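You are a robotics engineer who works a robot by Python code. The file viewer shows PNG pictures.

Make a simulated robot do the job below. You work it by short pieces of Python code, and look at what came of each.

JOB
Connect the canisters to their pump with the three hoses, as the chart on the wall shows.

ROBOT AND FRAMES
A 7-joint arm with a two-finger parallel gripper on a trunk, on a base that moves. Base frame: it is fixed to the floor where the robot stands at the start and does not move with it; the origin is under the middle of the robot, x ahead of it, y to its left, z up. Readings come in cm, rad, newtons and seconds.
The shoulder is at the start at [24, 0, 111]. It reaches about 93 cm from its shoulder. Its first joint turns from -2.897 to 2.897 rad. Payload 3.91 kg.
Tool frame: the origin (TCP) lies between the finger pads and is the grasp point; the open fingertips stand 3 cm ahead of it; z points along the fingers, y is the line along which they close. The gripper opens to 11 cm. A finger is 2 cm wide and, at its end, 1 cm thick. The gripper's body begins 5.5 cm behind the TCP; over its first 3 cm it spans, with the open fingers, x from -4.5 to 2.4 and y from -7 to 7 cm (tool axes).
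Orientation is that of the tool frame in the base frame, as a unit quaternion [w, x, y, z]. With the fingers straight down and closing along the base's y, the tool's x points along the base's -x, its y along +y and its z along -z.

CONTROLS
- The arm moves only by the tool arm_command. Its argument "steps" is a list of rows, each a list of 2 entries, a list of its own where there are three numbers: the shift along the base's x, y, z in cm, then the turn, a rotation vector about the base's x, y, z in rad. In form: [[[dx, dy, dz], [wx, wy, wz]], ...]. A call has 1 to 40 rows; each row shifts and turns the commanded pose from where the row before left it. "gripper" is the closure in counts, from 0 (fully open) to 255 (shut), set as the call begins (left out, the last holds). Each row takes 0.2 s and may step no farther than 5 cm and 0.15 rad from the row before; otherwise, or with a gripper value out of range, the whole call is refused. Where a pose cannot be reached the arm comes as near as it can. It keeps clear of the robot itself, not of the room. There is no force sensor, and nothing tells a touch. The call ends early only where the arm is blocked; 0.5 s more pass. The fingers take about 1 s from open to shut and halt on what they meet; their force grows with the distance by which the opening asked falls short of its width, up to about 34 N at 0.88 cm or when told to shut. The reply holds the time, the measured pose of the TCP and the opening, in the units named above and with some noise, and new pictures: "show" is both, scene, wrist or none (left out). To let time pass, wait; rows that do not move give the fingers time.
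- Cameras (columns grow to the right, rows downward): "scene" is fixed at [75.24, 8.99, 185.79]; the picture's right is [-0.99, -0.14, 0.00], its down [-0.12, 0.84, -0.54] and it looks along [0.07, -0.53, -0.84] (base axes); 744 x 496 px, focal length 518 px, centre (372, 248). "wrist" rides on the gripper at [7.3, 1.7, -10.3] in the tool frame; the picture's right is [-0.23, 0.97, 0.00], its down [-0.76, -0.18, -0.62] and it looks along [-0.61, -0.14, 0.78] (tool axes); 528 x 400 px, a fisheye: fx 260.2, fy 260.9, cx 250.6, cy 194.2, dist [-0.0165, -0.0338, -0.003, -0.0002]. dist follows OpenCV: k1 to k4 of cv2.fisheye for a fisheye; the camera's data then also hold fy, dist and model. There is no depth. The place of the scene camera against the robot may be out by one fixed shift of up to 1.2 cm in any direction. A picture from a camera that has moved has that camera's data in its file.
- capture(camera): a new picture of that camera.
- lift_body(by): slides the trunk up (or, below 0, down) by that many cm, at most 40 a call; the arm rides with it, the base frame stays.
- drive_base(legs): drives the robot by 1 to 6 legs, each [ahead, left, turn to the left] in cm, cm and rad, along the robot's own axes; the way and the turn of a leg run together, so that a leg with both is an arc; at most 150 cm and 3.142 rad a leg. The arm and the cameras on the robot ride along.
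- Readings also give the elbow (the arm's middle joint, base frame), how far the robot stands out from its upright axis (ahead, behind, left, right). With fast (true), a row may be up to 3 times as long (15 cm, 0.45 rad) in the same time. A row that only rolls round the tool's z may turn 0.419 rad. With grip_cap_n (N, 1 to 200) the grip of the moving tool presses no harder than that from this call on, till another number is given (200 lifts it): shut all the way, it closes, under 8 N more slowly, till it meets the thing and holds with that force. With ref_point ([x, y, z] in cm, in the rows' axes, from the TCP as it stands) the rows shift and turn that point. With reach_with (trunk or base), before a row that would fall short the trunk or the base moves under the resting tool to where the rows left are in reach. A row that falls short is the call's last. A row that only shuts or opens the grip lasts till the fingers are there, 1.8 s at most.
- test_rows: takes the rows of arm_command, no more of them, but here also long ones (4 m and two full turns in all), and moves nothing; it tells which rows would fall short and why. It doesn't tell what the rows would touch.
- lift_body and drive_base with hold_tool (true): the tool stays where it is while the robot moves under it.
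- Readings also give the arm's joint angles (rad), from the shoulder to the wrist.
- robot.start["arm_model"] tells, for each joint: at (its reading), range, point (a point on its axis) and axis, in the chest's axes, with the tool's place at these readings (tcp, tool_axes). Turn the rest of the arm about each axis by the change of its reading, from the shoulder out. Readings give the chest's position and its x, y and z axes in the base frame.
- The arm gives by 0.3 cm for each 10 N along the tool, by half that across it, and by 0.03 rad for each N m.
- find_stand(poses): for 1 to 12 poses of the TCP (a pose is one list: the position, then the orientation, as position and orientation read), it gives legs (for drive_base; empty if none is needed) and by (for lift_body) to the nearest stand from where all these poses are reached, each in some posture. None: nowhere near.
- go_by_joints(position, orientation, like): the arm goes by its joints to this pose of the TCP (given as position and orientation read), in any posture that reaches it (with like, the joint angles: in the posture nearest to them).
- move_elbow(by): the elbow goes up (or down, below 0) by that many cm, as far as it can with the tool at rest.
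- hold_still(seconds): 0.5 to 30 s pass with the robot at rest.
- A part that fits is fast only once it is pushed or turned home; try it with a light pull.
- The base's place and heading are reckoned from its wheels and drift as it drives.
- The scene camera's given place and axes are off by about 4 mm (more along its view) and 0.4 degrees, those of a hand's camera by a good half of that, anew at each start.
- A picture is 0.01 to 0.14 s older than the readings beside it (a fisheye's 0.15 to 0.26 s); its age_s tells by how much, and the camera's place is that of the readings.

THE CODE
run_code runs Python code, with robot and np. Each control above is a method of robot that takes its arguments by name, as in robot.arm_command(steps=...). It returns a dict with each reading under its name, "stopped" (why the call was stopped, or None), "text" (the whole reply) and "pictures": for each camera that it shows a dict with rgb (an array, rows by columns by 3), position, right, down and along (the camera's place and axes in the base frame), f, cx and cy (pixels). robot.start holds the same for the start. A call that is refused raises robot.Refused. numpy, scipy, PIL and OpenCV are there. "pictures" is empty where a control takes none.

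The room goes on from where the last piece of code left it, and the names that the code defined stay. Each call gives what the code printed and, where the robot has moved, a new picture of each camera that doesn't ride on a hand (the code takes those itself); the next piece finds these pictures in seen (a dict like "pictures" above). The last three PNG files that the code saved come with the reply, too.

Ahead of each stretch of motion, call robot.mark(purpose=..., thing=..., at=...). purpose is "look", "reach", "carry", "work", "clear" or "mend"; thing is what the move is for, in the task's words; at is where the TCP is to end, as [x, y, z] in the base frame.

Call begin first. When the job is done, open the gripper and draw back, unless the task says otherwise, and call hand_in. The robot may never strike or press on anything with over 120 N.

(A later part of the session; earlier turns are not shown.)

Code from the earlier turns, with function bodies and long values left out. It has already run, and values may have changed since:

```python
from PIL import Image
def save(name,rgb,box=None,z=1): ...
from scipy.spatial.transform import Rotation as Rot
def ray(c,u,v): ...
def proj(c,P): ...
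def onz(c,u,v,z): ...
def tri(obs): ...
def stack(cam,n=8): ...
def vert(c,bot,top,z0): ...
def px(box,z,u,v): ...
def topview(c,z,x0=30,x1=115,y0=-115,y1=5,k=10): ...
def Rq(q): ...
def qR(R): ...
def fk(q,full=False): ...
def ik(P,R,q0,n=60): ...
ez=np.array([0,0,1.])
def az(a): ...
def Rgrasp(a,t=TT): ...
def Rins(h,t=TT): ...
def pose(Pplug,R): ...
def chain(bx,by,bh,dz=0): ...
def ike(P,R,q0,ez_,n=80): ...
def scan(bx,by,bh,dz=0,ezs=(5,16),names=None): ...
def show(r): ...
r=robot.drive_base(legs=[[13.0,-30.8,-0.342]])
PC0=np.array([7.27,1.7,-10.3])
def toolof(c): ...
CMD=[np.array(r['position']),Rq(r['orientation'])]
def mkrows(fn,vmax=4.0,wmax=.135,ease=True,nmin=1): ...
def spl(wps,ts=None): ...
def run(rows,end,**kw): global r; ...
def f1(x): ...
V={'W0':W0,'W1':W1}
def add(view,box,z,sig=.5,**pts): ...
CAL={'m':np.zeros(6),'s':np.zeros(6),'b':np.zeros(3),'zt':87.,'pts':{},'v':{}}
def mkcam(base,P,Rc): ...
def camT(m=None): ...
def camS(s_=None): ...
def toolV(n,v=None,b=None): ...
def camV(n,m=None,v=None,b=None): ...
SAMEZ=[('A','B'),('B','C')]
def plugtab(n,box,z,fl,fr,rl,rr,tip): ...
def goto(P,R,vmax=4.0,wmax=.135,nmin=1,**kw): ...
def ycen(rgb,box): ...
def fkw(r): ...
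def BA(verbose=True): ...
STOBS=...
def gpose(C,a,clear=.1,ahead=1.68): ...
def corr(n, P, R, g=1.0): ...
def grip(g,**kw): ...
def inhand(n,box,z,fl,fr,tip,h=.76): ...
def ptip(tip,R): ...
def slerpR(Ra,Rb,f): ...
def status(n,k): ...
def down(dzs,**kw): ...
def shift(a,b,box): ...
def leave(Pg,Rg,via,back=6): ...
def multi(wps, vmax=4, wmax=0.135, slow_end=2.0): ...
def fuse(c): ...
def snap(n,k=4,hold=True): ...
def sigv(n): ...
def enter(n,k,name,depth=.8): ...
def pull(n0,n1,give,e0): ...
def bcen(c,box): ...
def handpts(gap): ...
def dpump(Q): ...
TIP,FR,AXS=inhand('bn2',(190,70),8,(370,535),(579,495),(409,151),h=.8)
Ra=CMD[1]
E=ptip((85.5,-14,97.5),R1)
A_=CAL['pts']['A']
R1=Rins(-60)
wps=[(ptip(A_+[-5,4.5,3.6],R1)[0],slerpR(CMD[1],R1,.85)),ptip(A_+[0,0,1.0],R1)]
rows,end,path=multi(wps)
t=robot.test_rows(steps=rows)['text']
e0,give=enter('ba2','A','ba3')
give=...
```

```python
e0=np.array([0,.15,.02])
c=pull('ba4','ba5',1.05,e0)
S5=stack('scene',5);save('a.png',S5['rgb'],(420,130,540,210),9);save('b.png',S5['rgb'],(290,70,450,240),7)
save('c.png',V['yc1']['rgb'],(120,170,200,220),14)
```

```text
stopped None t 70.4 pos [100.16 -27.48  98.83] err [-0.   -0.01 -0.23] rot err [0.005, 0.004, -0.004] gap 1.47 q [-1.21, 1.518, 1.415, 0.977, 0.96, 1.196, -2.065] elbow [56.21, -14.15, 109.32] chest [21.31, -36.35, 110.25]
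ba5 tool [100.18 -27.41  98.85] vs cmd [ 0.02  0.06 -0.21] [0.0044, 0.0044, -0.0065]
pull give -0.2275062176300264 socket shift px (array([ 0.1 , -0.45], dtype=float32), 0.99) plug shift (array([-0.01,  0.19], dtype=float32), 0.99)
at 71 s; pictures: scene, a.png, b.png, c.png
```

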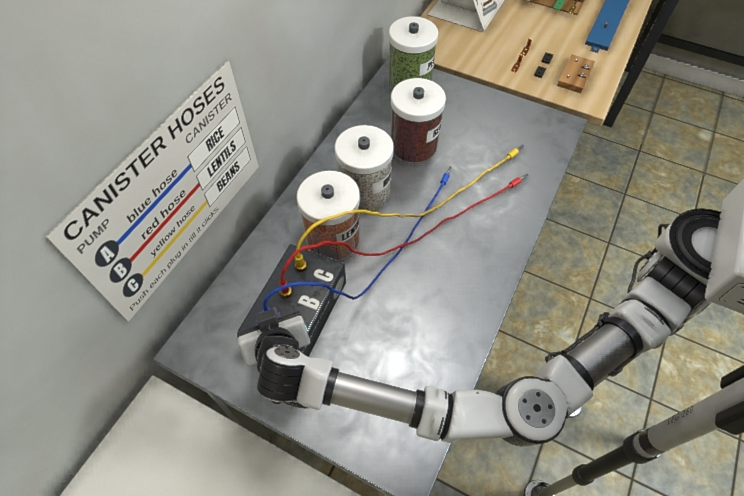

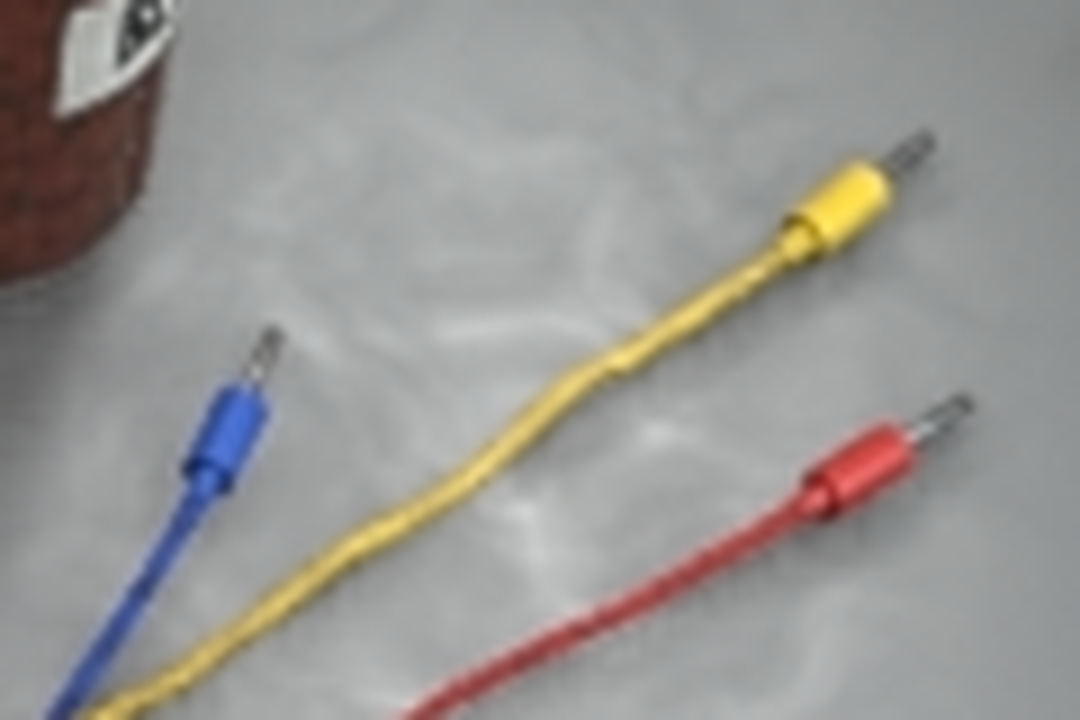

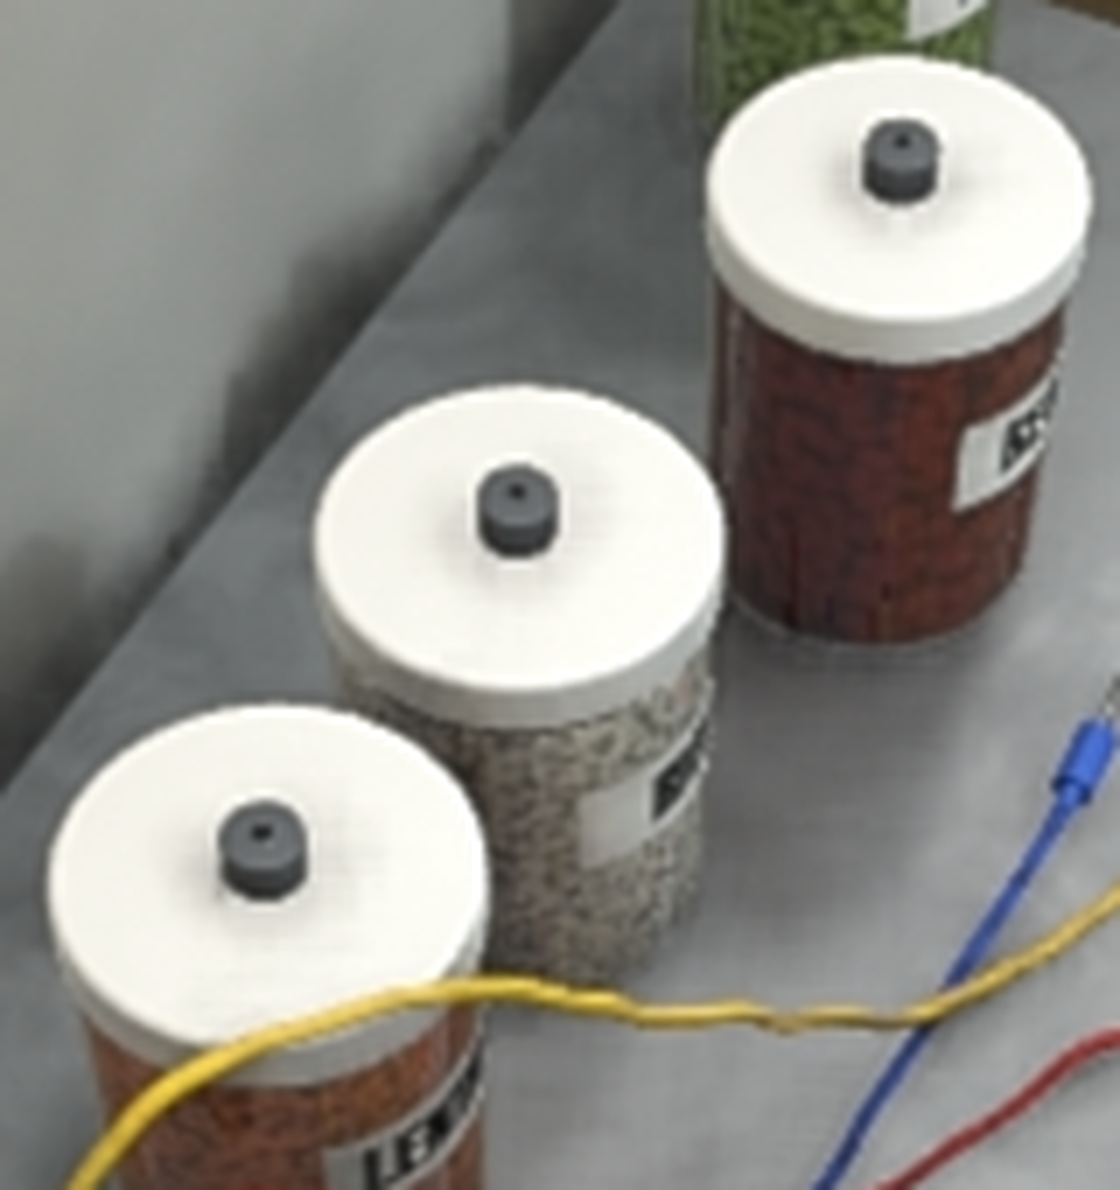

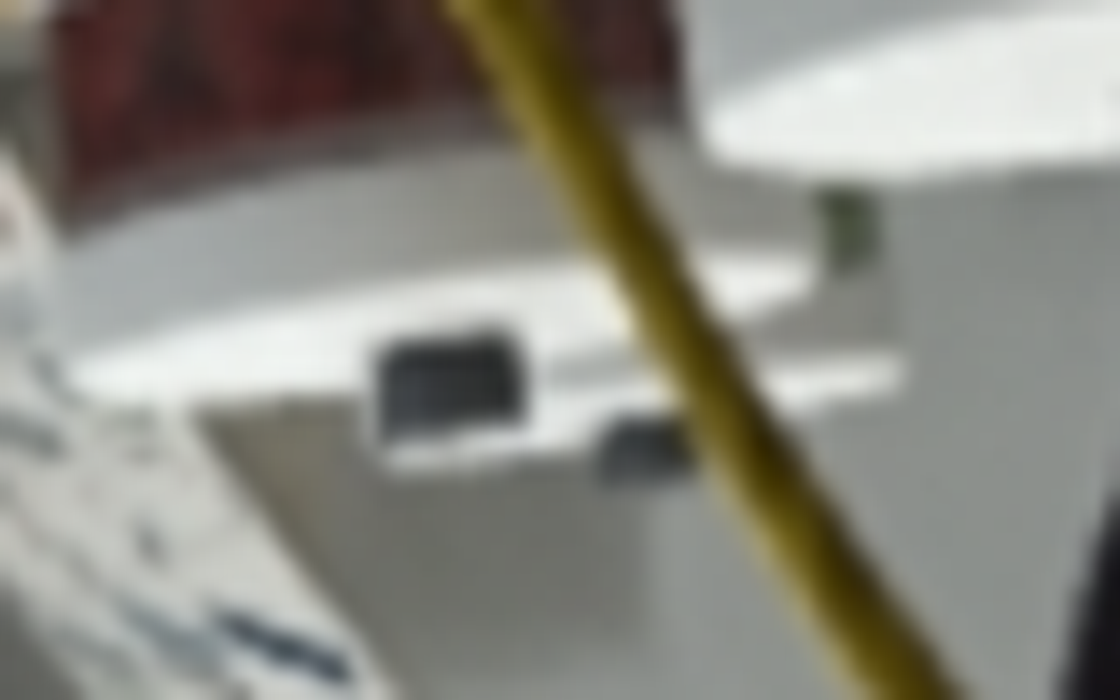

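```python
add('S',(290,70),7,.3,BEANS=(902,142),RICE=(517,490),LEN=(262,832))
add('yc1',(120,170),14,.6,BEANS=(453,428))
CAL['pts'].update(BEANS=np.array([78.5,-85.5,105.5]),RICE=np.array([88.5,-68,105.5]),LEN=np.array([93.7,-54,105.5]))
SAMEZ+=[('BEANS','RICE'),('RICE','LEN')]
BA(['BEANS','RICE','LEN'])
def splug(box,z,cen,rear,tip):
    Q=[onz(camS(),*px(box,z,*u),CAL['zt']+.8) for u in(cen,rear,tip)];a=np.degrees(np.arctan2(*(Q[2]-Q[1])[1::-1]));print(Q[0],a,np.linalg.norm(Q[2]-Q[0]));return Q[0],a
Cb,ab=splug((420,130),9,(227,438),(205,478),(275,328));Cy,ay=splug((420,130),9,(838,208),(800,237),(935,135));Cr,ar=splug((420,130),9,(860,470),(822,497),(975,398))
def tochest(P,R,rr=None):
    rr=rr or r;Rc=np.array(rr['chest axes']).T;return Rc.T@(P-rr['chest position']),Rc.T@R
def fromq(q,rr=None):
    rr=rr or r;Rc=np.array(rr['chest axes']).T;P,R=fk(q);return np.array(rr['chest position'])+Rc@P,Rc@R
def multi(wps,vmax=4.3,wmax=.14,slow_end=2.,slow_start=1.5):
    w=[tuple(CMD)]+list(wps)
    d=[max(np.linalg.norm(b[0]-a[0])/4,Rot.from_matrix(b[1]@a[1].T).magnitude()/.135,1e-3) for a,b in zip(w,w[1:])]
    ts=np.r_[0,np.cumsum(d)]/sum(d)
    from scipy.interpolate import PchipInterpolator
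    cp=PchipInterpolator(ts,[x[0] for x in w]);R0=w[0][1]
    qs=[Rot.from_matrix(x[1]@R0.T).as_quat() for x in w]
    for i in range(1,len(qs)):
        if qs[i]@qs[i-1]<0: qs[i]=-qs[i]
    cr=PchipInterpolator(ts,qs)
    fn=lambda x:(cp(x),Rot.from_quat(cr(x)).as_matrix()@R0)
    ss=np.linspace(0,1,600);PR=[fn(x) for x in ss];Pe=PR[-1][0];Ps=PR[0][0]
    c=[0]
    for a,b in zip(PR,PR[1:]):
        v=min(vmax,slow_end*.5+.35*np.linalg.norm(Pe-a[0]),slow_start+.5*np.linalg.norm(Ps-a[0]))
        c.append(max(np.linalg.norm(b[0]-a[0])/v,Rot.from_matrix(b[1]@a[1].T).magnitude()/wmax,1e-9))
    c=np.cumsum(c);n=int(np.ceil(c[-1]));rows=[];Pp,Rp=PR[0];path=[]
    for x in np.interp(np.arange(1,n+1)/n*c[-1],c,ss):
        P,R=fn(x);rows.append([(P-Pp).round(4).tolist(),Rot.from_matrix(R@Rp.T).as_rotvec().round(5).tolist()]);Pp,Rp=P,R;path.append((P,R))
    return rows,(Pp,Rp),path
Pg,Rg=gpose(Cr,ar,clear=.12,ahead=1.75);Ph=Pg+ez*3.5
q0=np.array(r['joint angles']);q1,e=ike(*tochest(Ph,Rg),[-.5,1.7,1.8,2,1.2,.7,.6],6);print(q0,q1,e)
P0,R0=CMD
def qmid(f): return fromq(q0+(q1-q0)*f)
for f in(.25,.5,.75): print(f,qmid(f)[0],qmid(f)[1][:,2],qmid(f)[1][:,0])
print(Rot.from_matrix(Rg@R0.T).magnitude(),[Rot.from_matrix(qmid(f)[1]@slerpR(R0,Rg,f).T).magnitude() for f in(.25,.5,.75)])
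```

```text
mount [0.2153, -0.0985, 0.0653, -0.0003, -0.0016, 0.0015] scene [0.0936, 0.411, 0.2415, 0.0011, -0.0057, 0.0022] b [0.025, 0.668, 0.001] zt 85.96 +- 0.08 rms 0.56
BEANS [ 78.46 -86.8  104.05] [0.11 0.3  0.21] [('S', [0.0, 0.0]), ('yc1', [0.1, -0.0])]
RICE [ 88.81 -69.45 104.05] [0.1  0.25 0.21] [('S', [0.0, 0.0])]
LEN [ 94.12 -55.08 104.05] [0.1  0.21 0.21] [('S', [0.0, 0.0])]
views {'rb1': [-0.001, 0.063, -0.048, 0.0, 0.0, 0.0], 'yn1': [0.048, -0.411, -0.039, -0.01, 0.001, -0.021], 'yn3': [0.012, -0.054, -0.011, -0.0, 0.0, -0.003]}
[ 69.69 -75.8   86.76] -105.51648426542134 4.315951012006869
[ 52.98 -86.65  86.76] -130.63743407766327 4.261618744515465
[ 52.43 -77.    86.76] -135.51104105903485 4.3844603091074585
[-1.21  1.52  1.42  0.98  0.96  1.2  -2.06] [-0.66  1.75  1.74  2.09  0.95  0.82  0.9 ] 2.6292131821436677e-07
0.25 [ 96.39 -46.83  99.29] [ 0.18 -0.71 -0.68] [ 0.64  0.62 -0.47]
0.5 [ 85.93 -62.96  97.95] [-0.04 -0.69 -0.72] [ 0.99 -0.14  0.09]
0.75 [ 70.75 -73.06  95.38] [-0.26 -0.61 -0.75] [ 0.36 -0.78  0.51]
2.2460517631882326 [1.5946892765225937, 3.0995827282180164, 1.5303880225909572]
at 71 s; pictures: none, as the robot has not moved
```

```python
CANS=lambda:[CAL['pts'][k] for k in('LEN','RICE','BEANS')]+[np.array([82,-111,104.05])]
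def dcan(Q):
    o=[]
    for Cc in CANS():
        rr=np.linalg.norm(Q[:,:2]-Cc[:2],axis=1)
        o.append(min(np.hypot(np.maximum(rr-6.5,0),np.maximum(Q[:,2]-(Cc[2]-1.4),0)).min(),np.hypot(np.maximum(rr-1.3,0),np.maximum(Q[:,2]-Cc[2],0)).min()))
    return min(o)
def report(path,gap,step=2):
    for P,R in path[::step]+[path[-1]]:
        Q=P+handpts(gap)@R.T;print(P,'z',R[:,2],'cam',P+R@PC0,'pump %.1f can %.1f table %.1f'%(dpump(Q).min(),dcan(Q),Q[:,2].min()-CAL['zt']))
pos={.1:(91,-22,105),.25:(82,-27,106.5),.4:(74,-37,106.5),.55:(67,-49,105),.7:(61,-61,102.5),.85:(56.5,-71,98.5)}
wps=[(P0-R0[:,2]*6,R0)]+[(np.array(v,float),qmid(f)[1]) for f,v in pos.items()]+[(Ph,Rg)]
rows,end,path=multi(wps,wmax=.145,slow_end=3);print(len(rows));print(robot.test_rows(steps=rows)['text']);report(path,4)
```

```text
32
every row is in reach
[ 99.65 -26.2  100.25] z [ 0.38 -0.66 -0.64] cam [ 94.84 -14.47 101.31] pump 3.2 can 18.8 table 11.6
[ 95.77 -22.71 103.87] z [ 0.37 -0.67 -0.65] cam [ 91.65 -10.73 105.07] pump 6.6 can 22.0 table 15.1
[ 92.01 -22.04 104.79] z [ 0.32 -0.68 -0.66] cam [ 90.39  -9.57 106.72] pump 8.1 can 23.4 table 15.5
[ 87.89 -22.8  105.69] z [ 0.26 -0.69 -0.67] cam [ 88.7  -10.43 108.56] pump 10.1 can 23.3 table 16.0
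[ 84.   -25.4  106.38] z [ 0.21 -0.7  -0.68] cam [ 87.02 -13.71 110.39] pump 12.4 can 21.1 table 16.4
[ 80.16 -28.72 106.5 ] z [ 0.15 -0.71 -0.69] cam [ 85.05 -18.19 111.7 ] pump 14.6 can 19.5 table 16.4
[ 76.62 -33.19 106.5 ] z [ 0.1  -0.71 -0.7 ] cam [ 82.88 -24.22 113.  ] pump 16.6 can 17.7 table 16.3
[ 73.18 -38.23 106.47] z [ 0.04 -0.7  -0.71] cam [ 80.24 -31.05 114.24] pump 18.3 can 17.1 table 16.3
[ 69.99 -43.53 105.88] z [-0.03 -0.69 -0.72] cam [ 77.33 -38.24 114.82] pump 19.6 can 18.4 table 15.8
[ 66.94 -49.11 104.98] z [-0.08 -0.68 -0.73] cam [ 73.89 -45.56 115.03] pump 21.1 can 17.5 table 14.8
[ 64.05 -54.71 103.99] z [-0.14 -0.66 -0.73] cam [ 70.15 -52.59 114.95] pump 23.0 can 18.5 table 13.8
[ 61.43 -60.09 102.75] z [-0.2  -0.64 -0.74] cam [ 66.39 -59.13 114.42] pump 26.4 can 18.0 table 12.7
[ 59.11 -65.24 101.19] z [-0.26 -0.61 -0.75] cam [ 62.67 -64.91 113.4 ] pump 28.8 can 16.9 table 11.3
[ 57.1  -69.79  99.27] z [-0.32 -0.57 -0.75] cam [ 59.27 -69.53 111.8 ] pump 30.2 can 16.0 table 9.6
[ 55.46 -72.93  96.86] z [-0.38 -0.52 -0.77] cam [ 56.29 -72.43 109.54] pump 31.4 can 14.3 table 7.5
[ 54.16 -75.12  94.01] z [-0.43 -0.47 -0.77] cam [ 54.02 -73.74 106.66] pump 32.2 can 13.8 table 5.0
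[ 53.68 -75.77  92.52] z [-0.46 -0.45 -0.77] cam [ 53.23 -73.82 105.08] pump 32.1 can 13.3 table 3.6
at 71 s; pictures: scene
```

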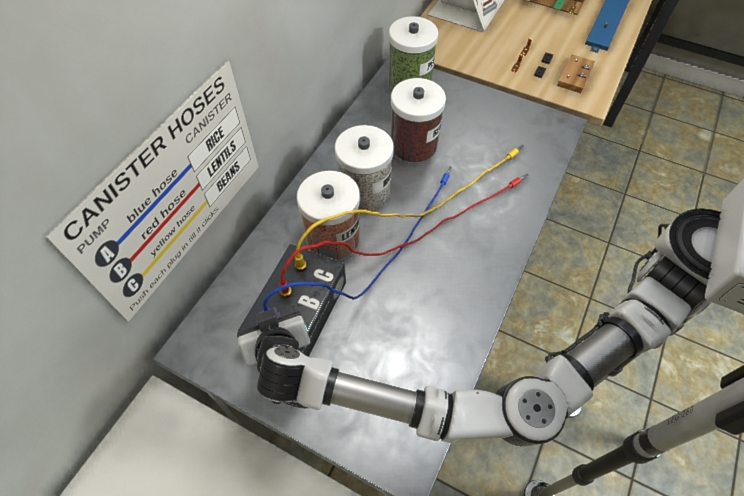

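```python
robot.mark(purpose='clear',thing='blue hose plug in socket A',at=[97.9,-23.5,102.9])
grip(162)
robot.mark(purpose='reach',thing='red hose, canister end',at=Pg.round(1).tolist())
run(rows,end)
c=snap('rf1');save('a.png',c['rgb'],(200,80,330,210),8);save('b.png',c['rgb'],None,2)
```

```text
stopped None t 71.7 pos [100.27 -27.35  99.07] err [0.11 0.12 0.01] rot err [-0.003, 0.003, -0.005] gap 4.07 q [-1.206, 1.518, 1.412, 0.97, 0.955, 1.199, -2.065] elbow [56.31, -14.1, 108.85] chest [21.31, -36.37, 110.29]
stopped None t 78.6 pos [ 53.61 -75.79  92.43] err [-0.07 -0.02 -0.09] rot err [-0.003, 0.002, 0.003] gap 4.07 q [-0.667, 1.183, 1.407, 2.098, 1.41, 1.337, 0.656] elbow [63.46, -31.77, 97.35] chest [21.3, -36.5, 110.65]
rf1 tool [ 53.55 -75.82  92.51] vs cmd [-0.13 -0.05 -0.01] [-0.0033, 0.0002, 0.0026]
at 79 s; pictures: scene, a.png, b.png
```

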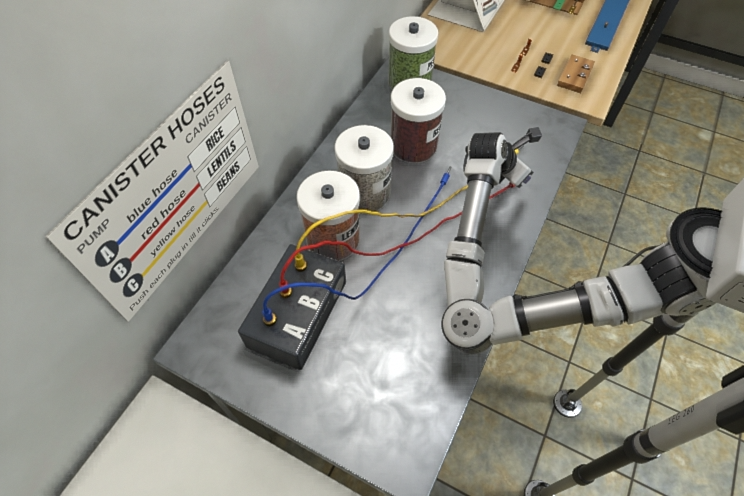

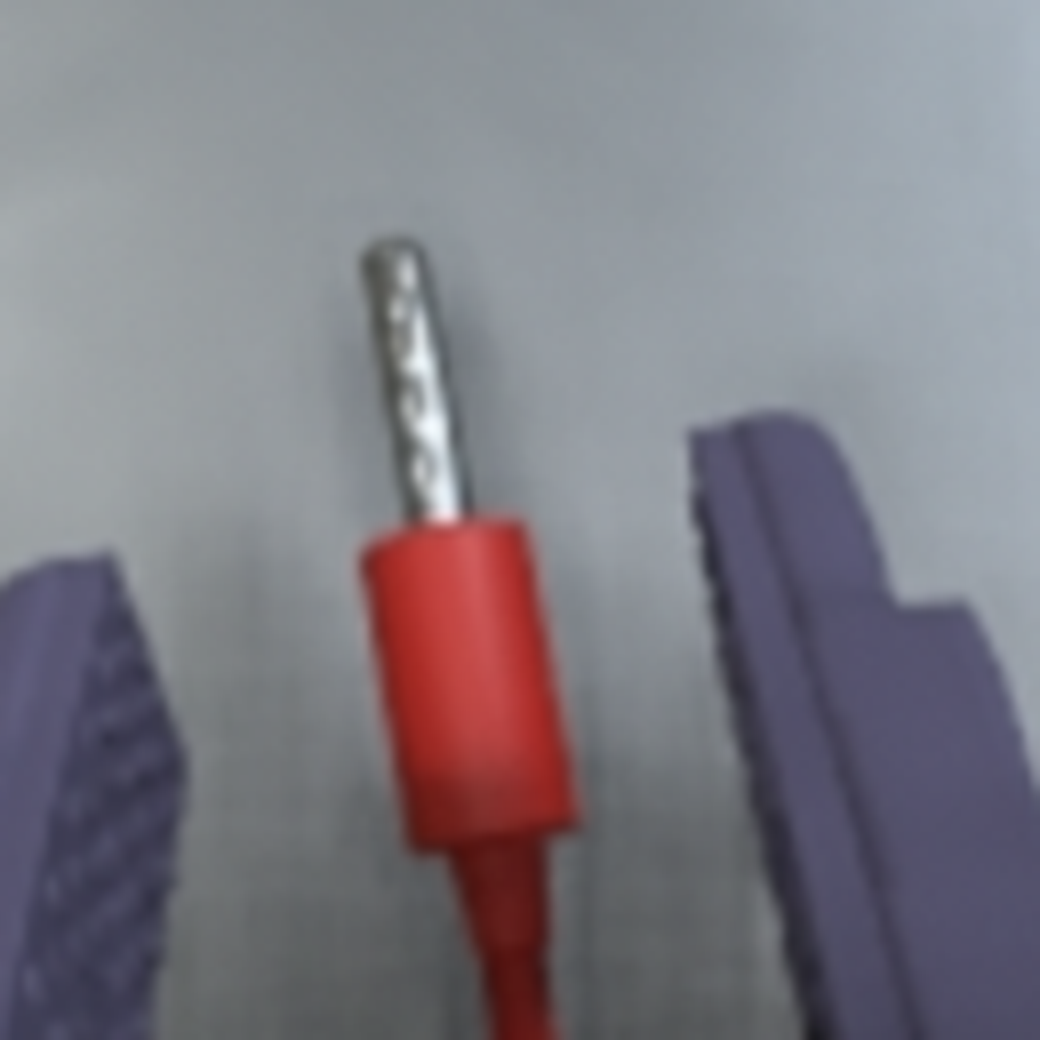

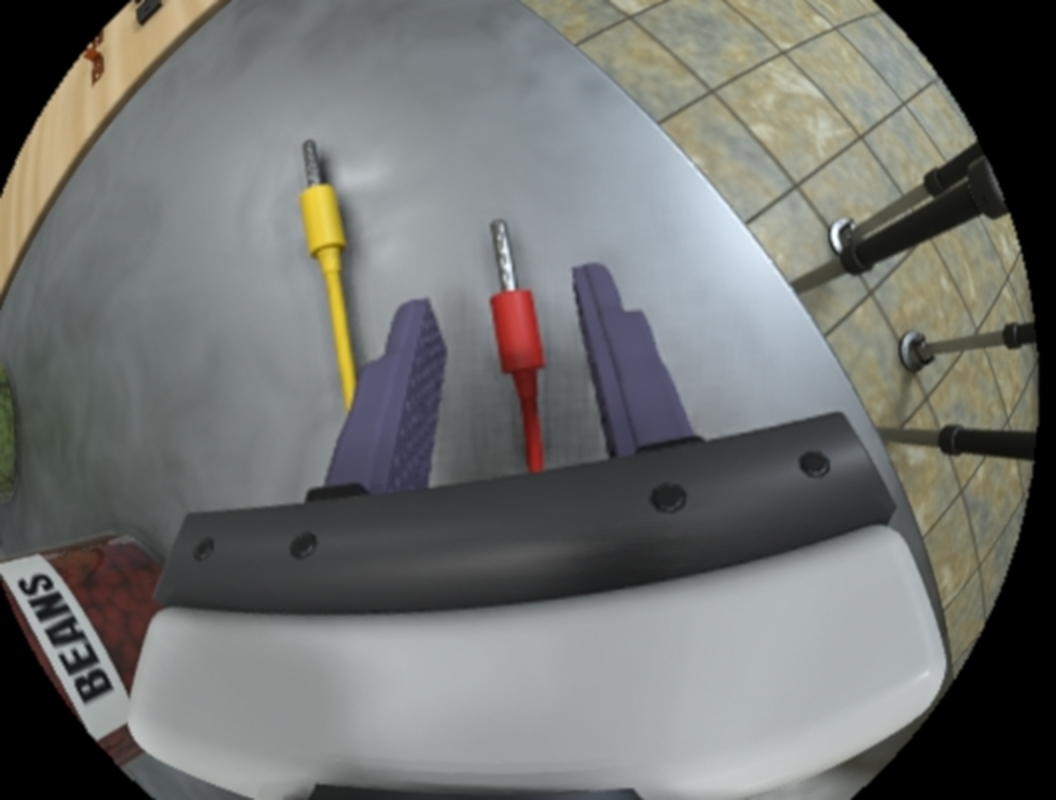

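```python
Cr,ar=plugtab('rf1',(200,80),8,(359,553),(527,521),(411,856),(580,826),(387,235))
print(Cr,ar)
rr=robot.move_elbow(by=20);show(rr);r=rr
Pg,Rg=gpose(Cr,ar,clear=.12,ahead=1.72)
print('cmd',CMD[0],'now',rr['position'],Rot.from_matrix(Rq(rr['orientation'])@CMD[1].T).as_rotvec().round(4))
```

```text
centre [ 52.38 -77.2   86.66] az -135.7 (body -135.9) len 2.81 pin 2.99 dia 1.56 1.54
[ 52.38 -77.2   86.66] -135.7194158689493
{'stopped': None, 't': 80.6, 'position': [53.61, -75.83, 92.48], 'orientation': [-0.317, -0.357, 0.869, -0.131], 'finger_gap': 4.07, 'joint angles': [-0.66, 1.787, 1.758, 2.1, 0.913, 0.784, 0.923], 'elbow': [65.17, -31.65, 117.45], 'robot x, y, heading': [8.22, -31.92, -0.336], 'chest position': [21.31, -36.44, 110.42]}
cmd [ 53.68 -75.77  92.52] now [53.61, -75.83, 92.48] [-0.  0.  0.]
at 81 s; pictures: scene
```

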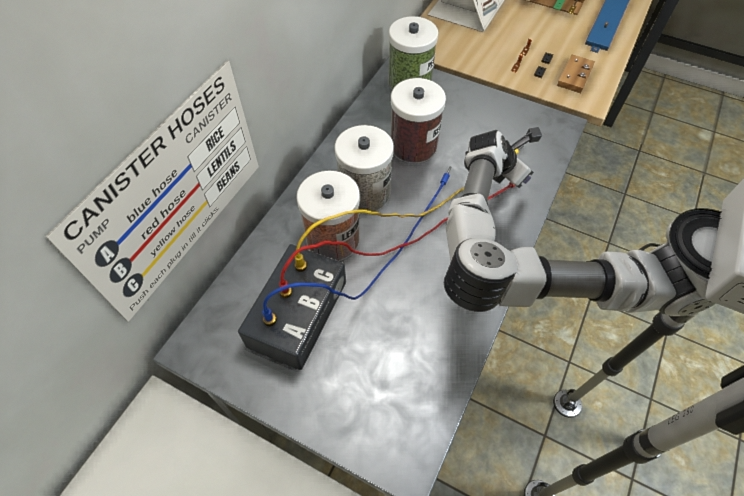

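```python
goto(Pg+[.07,.05,.02],Rg,vmax=1.5)
c=snap('rf2');print(c['P']-Pg);save('a.png',c['rgb'],(190,70,330,220),5)
if abs(c['P'][2]-Pg[2])<.17:
    grip(255)
    c=snap('rf3',hold=False);save('b.png',c['rgb'],(190,70,330,220),8)
```

```text
stopped None t 81.9 pos [ 53.84 -75.78  89.07] err [0.16 0.17 0.03] rot err [-0.006, -0.0, 0.009] gap 4.07 q [-0.639, 1.738, 1.829, 2.082, 0.97, 0.747, 0.942] elbow [65.64, -31.95, 115.82] chest [21.3, -36.43, 110.43]
rf2 tool [ 53.79 -75.89  88.99] vs cmd [ 0.11  0.06 -0.05] [-0.0057, 0.0003, 0.0081]
[ 0.18  0.11 -0.03]
stopped None t 83.3 pos [ 53.92 -75.84  89.  ] err [ 0.24  0.11 -0.04] rot err [-0.006, -0.0, 0.009] gap 1.45 q [-0.639, 1.738, 1.831, 2.084, 0.972, 0.745, 0.941] elbow [65.64, -31.95, 115.82] chest [21.3, -36.43, 110.43]
rf3 tool [ 53.79 -75.89  88.99] vs cmd [ 0.11  0.06 -0.05] [-0.0057, 0.0002, 0.0081]
at 83 s; pictures: scene, a.png, b.png
```

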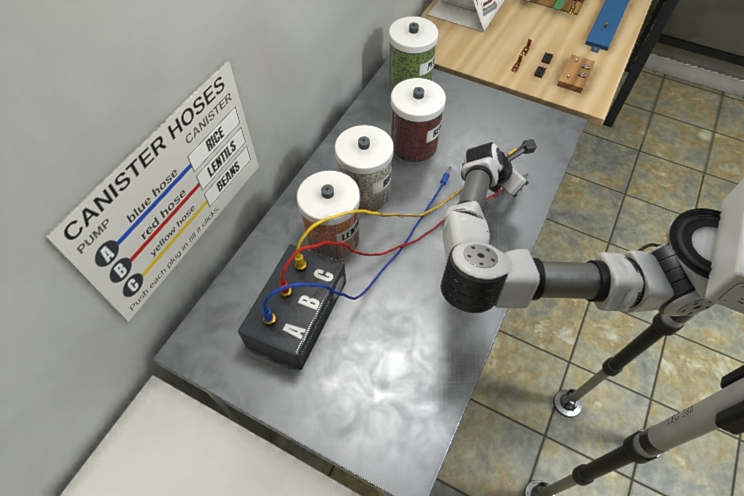

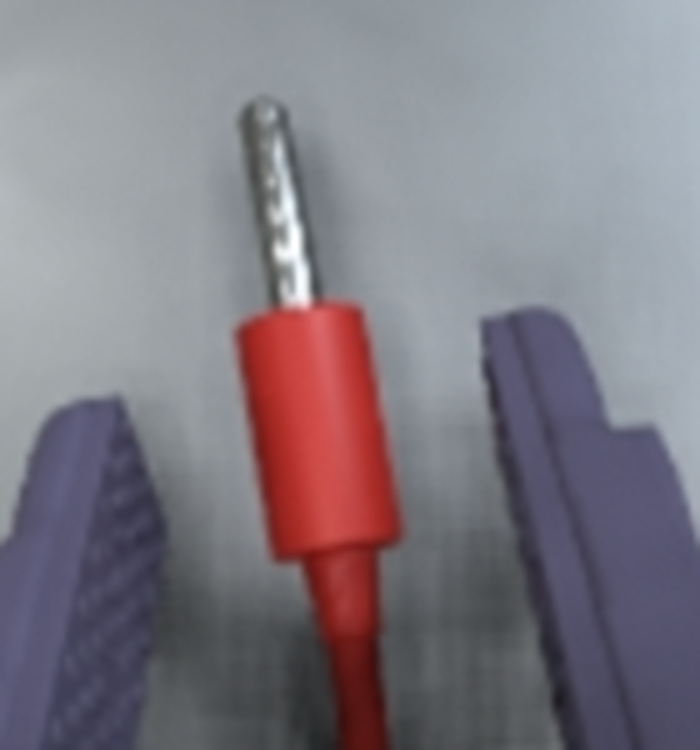

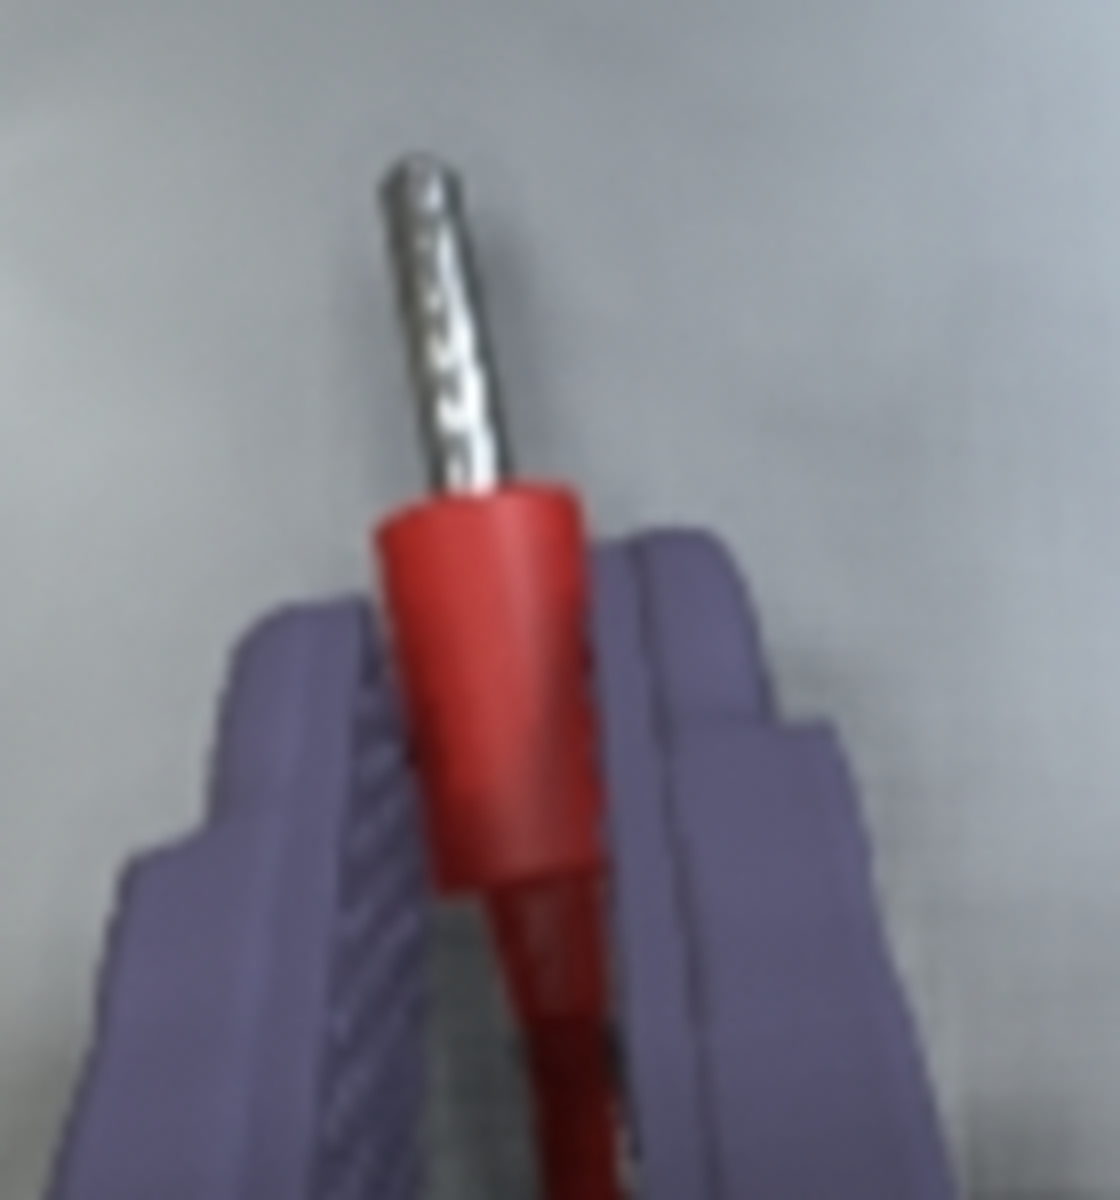

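```python
TIP,FR,AXS=inhand('rf3',(190,70),8,(374,527),(578,487),(414,149),h=.8)
Ra=CMD[1];R1=Rins(25);L_=CAL['pts']['LEN'];E=ptip((80,-64,108),R1)
wps=[(CMD[0]+[0.5,.5,6],slerpR(Ra,R1,.06)),(np.array([62,-73,108.]),slerpR(Ra,R1,.55)),E]
rows,end,path=multi(wps,slow_end=3);t=robot.test_rows(steps=rows)['text'];print(len(rows),t);report(path,1.5,3)
print(robot.test_rows(steps=rows+[[(ptip(L_+ez*2,R1)[0]-E[0]).tolist(),[0,0,0]],[[0,0,-6],[0,0,0]]])['text'])
if t.startswith('every'):
    robot.mark(purpose='carry',thing='red hose to the LENTILS canister',at=ptip(L_+ez*1,R1)[0].round(1).tolist())
    run(rows,end)
    c=snap('rl1');save('a.png',c['rgb'],None,2)
    print([proj(camV('rl1'),CAL['pts'][k]) for k in('LEN','RICE','BEANS')])
```

```text
tip [3.38 0.05 5.78] front [1.09 0.01 3.84] axis [0.76 0.01 0.65] pin 3.0052389505457886 dia 1.5509629777656648
15 every row is in reach
[ 53.76 -75.83  90.8 ] z [-0.45 -0.44 -0.78] cam [ 53.11 -74.02 103.38] pump 31.8 can 13.2 table 1.9
[ 55.75 -74.81 100.2 ] z [-0.27 -0.29 -0.92] cam [ 52.27 -74.89 112.44] pump 39.6 can 12.9 table 11.0
[ 59.66 -73.75 105.83] z [ 0.03 -0.06 -1.  ] cam [ 52.46 -76.   116.08] pump 40.9 can 14.0 table 16.8
[ 65.78 -71.36 110.41] z [ 0.34  0.14 -0.93] cam [ 55.63 -74.95 117.19] pump 36.4 can 12.6 table 21.2
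[ 74.49 -66.86 113.56] z [ 0.61  0.29 -0.74] cam [ 62.67 -70.75 116.19] pump 29.9 can 10.1 table 24.7
[ 77.97 -65.   114.31] z [ 0.69  0.32 -0.64] cam [ 65.87 -68.77 115.36] pump 27.7 can 9.4 table 25.7
every row is in reach
stopped None t 86.8 pos [ 78.18 -64.98 114.36] err [0.21 0.02 0.05] rot err [-0.005, 0.005, 0.0] gap 1.41 q [-0.578, 2.11, 1.513, 1.843, 1.831, 1.845, 1.197] elbow [61.82, -35.57, 129.09] chest [21.31, -36.43, 110.4]
rl1 tool [ 78.16 -65.02 114.32] vs cmd [ 0.18 -0.02  0.01] [-0.0046, 0.0032, 0.0002]
[array([277.16, 109.55]), array([157.32,  99.34]), array([-23.81, 105.68])]
at 87 s; pictures: scene, a.png
```

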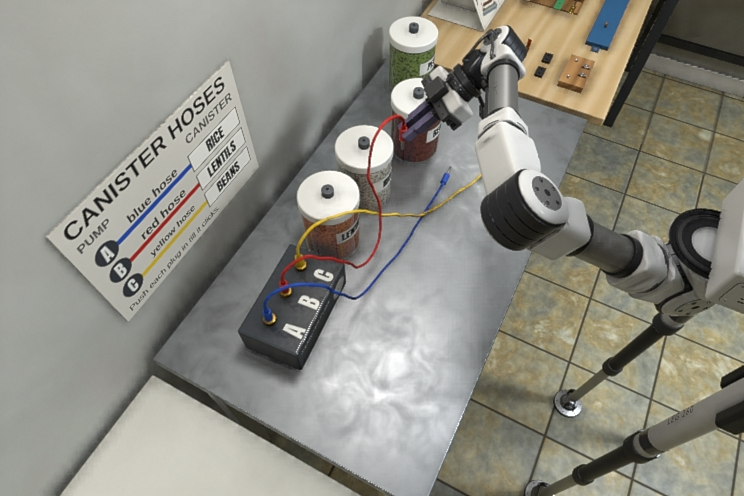

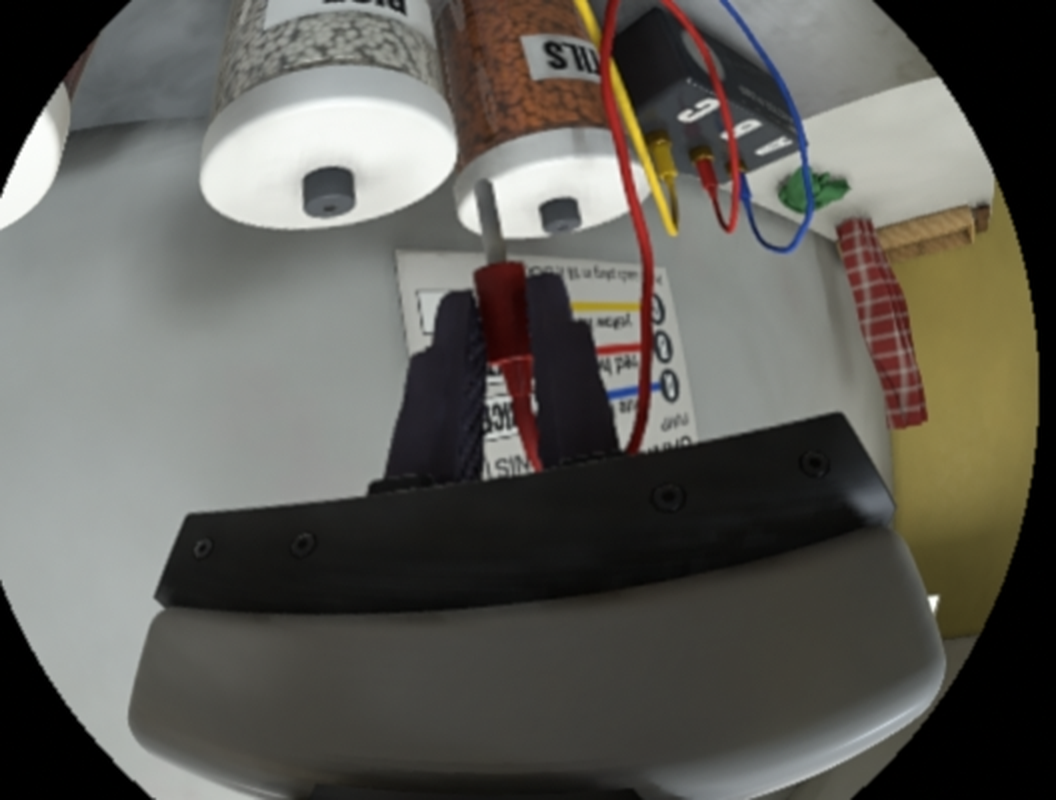

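```python
def enh(rgb,g=.6): return (255*(rgb/255.)**g).astype(np.uint8)
im=Image.new('RGB',(1280,640));im.paste(Image.fromarray(enh(c['rgb'])).crop((145,78,185,118)).resize((640,640),Image.BICUBIC),(0,0));im.paste(Image.fromarray(enh(c['rgb'])).crop((260,88,300,128)).resize((640,640),Image.BICUBIC),(640,0));im.save('a.png')
save('b.png',enh(c['rgb']),(190,70,330,220),8)
S6=stack('scene',5);save('c.png',S6['rgb'],(380,95,450,165),14)
P,R=toolV('rl1');print([(proj(camS(),P+R@q)-[380,95]+.5)*14 for q in(TIP,FR,FR-AXS*2.8,np.array([1,.72,3]),np.array([-1,.72,3]))])
```

```text
[array([302.66, 763.42]), array([310.59, 613.8 ]), array([318.33, 467.63]), array([368.38, 609.22]), array([285.58, 550.89])]
at 87 s; pictures: a.png, b.png, c.png
```

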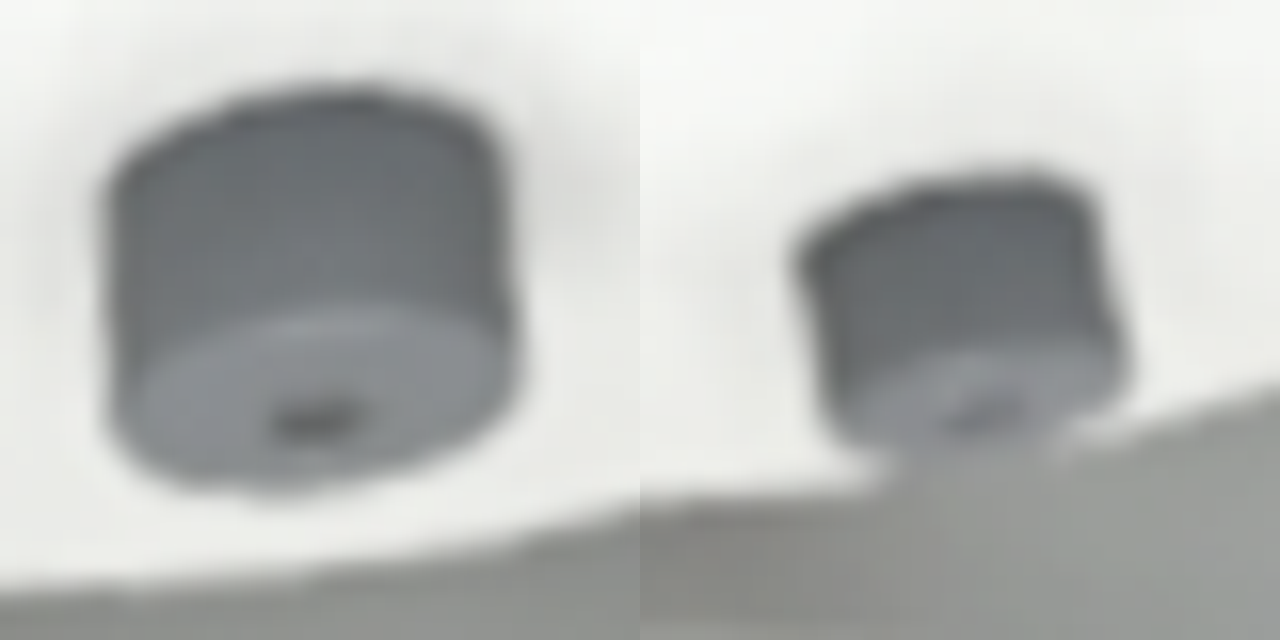

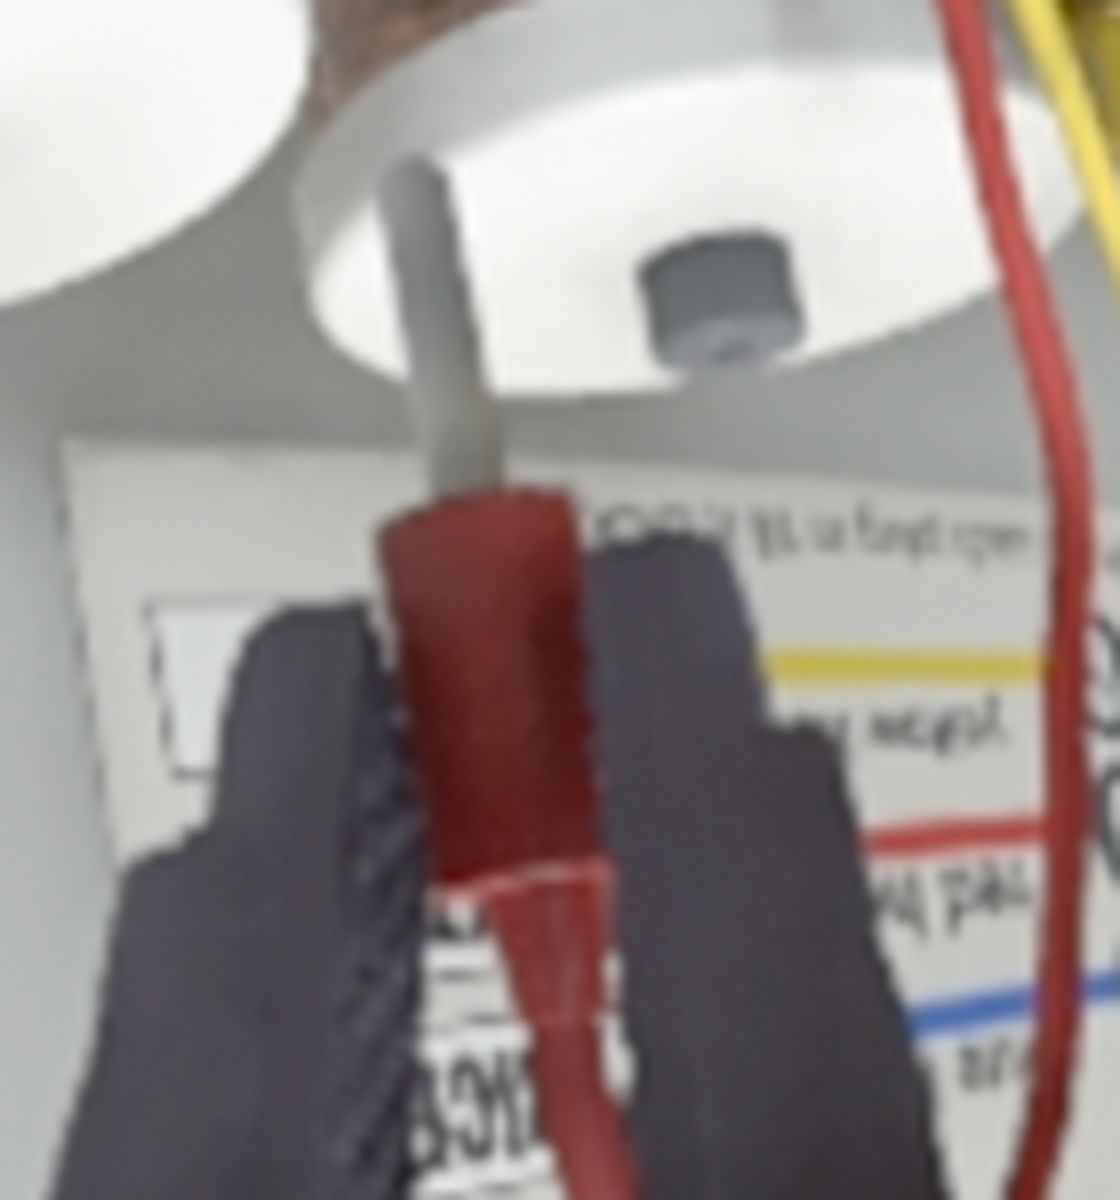

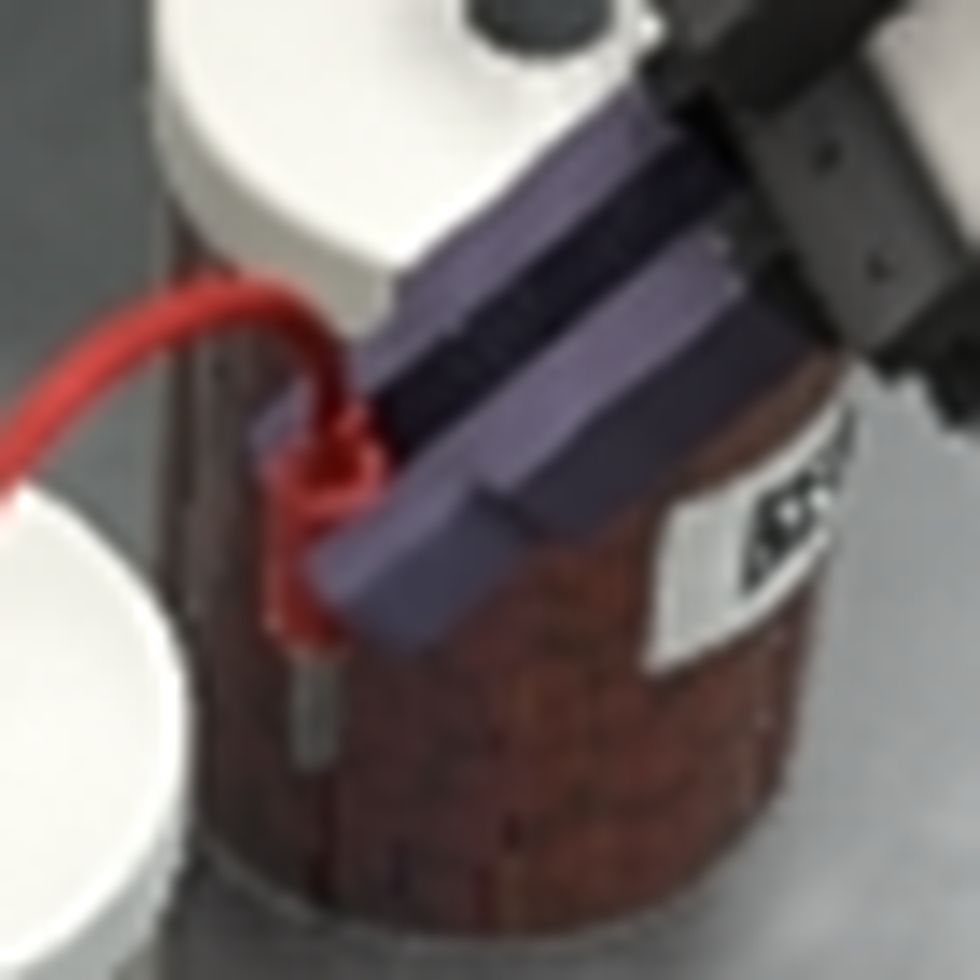

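```python
add('rl1',(145,78),16,.25,RICE=(317,420));add('rl1',(260,88),16,.35,LEN=(345,412))
STOBS.append(('rl1',TIP-AXS*.3,np.array(px((380,95),14,314,748))))
BA(['LEN','RICE','BEANS'])
L_=CAL['pts']['LEN'];R1=Rins(25)
e0=V['rl1']['P']-CMD[0]
wps=[(ptip(L_+[-4,-2.5,3.3],R1)[0],R1),ptip(L_+[-.1,0,1.3],R1)]
rows,end,path=multi(wps);t=robot.test_rows(steps=rows)['text'];print(len(rows),t);report(path,1.5,3)
if t.startswith('every'):
    run(rows,end)
    c=snap('rl2');status('rl2','LEN');save('a.png',enh(c['rgb']),(195,40,295,150),10)
    print((proj(camV('rl2'),CAL['pts']['LEN'])-[195,40]+.5)*10,(proj(camT(),TIP)-[195,40]+.5)*10)
    S6=stack('scene',5);save('b.png',S6['rgb'],(300,145,360,205),16);save('c.png',c['rgb'],None,2)
    P,R=toolV('rl2');print([(proj(camS(),q)-[300,145]+.5)*16 for q in(P+R@(TIP-AXS*.3),P+R@FR,L_)])
```

```text
mount [0.2426, -0.0957, 0.0487, -0.0002, -0.0027, 0.0009] scene [0.3562, 0.3395, 0.2011, 0.0014, -0.003, 0.0027] b [0.019, 0.631, 0.001] zt 85.99 +- 0.08 rms 0.58
LEN [ 94.06 -54.65 104.57] [0.08 0.08 0.08] [('S', [-0.0, -0.1]), ('rl1', [0.1, 0.0])]
RICE [ 88.8  -68.82 104.57] [0.09 0.07 0.08] [('S', [-0.1, 0.2]), ('rl1', [-0.1, -0.1])]
BEANS [ 78.52 -86.13 104.57] [0.11 0.17 0.08] [('S', [0.0, 0.0]), ('yc1', [0.3, 1.3])]
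views {'rb1': [0.004, 0.066, -0.045, 0.0, 0.0, 0.0], 'rn1': [-0.023, -0.061, 0.008, -0.0, 0.0, 0.0], 'yn1': [0.063, -0.421, -0.048, -0.009, 0.002, -0.021]}
7 every row is in reach
[ 79.5  -63.92 114.31] z [ 0.69  0.32 -0.64] cam [ 67.4  -67.69 115.36] pump 26.4 can 8.6 table 25.6
[ 88.03 -58.14 114.18] z [ 0.69  0.32 -0.64] cam [ 75.93 -61.91 115.23] pump 20.8 can 8.0 table 25.5
[ 91.93 -55.64 112.18] z [ 0.69  0.32 -0.64] cam [ 79.83 -59.41 113.23] pump 17.3 can 4.9 table 23.5
[ 91.93 -55.64 112.18] z [ 0.69  0.32 -0.64] cam [ 79.83 -59.41 113.23] pump 17.3 can 4.9 table 23.5
stopped None t 89.0 pos [ 91.96 -55.56 112.09] err [ 0.03  0.08 -0.09] rot err [-0.004, 0.0, 0.002] gap 1.41 q [-0.752, 1.967, 1.566, 1.655, 2.046, 1.621, 1.485] elbow [62.48, -29.2, 125.03] chest [21.31, -36.34, 111.01]
rl2 tool [ 91.97 -55.53 112.09] vs cmd [ 0.04  0.11 -0.09] [-0.005, -0.0022, 0.0008]
tip-socket: depth -0.005 side 0.091 up 1.209 axis [0.0, 0.009, -1.0]
[424.22 329.95] [467.51 486.95]
[array([431.37, 627.53]), array([414.52, 483.11]), array([438.48, 699.32])]
at 90 s; pictures: scene, a.png, b.png, c.png
```

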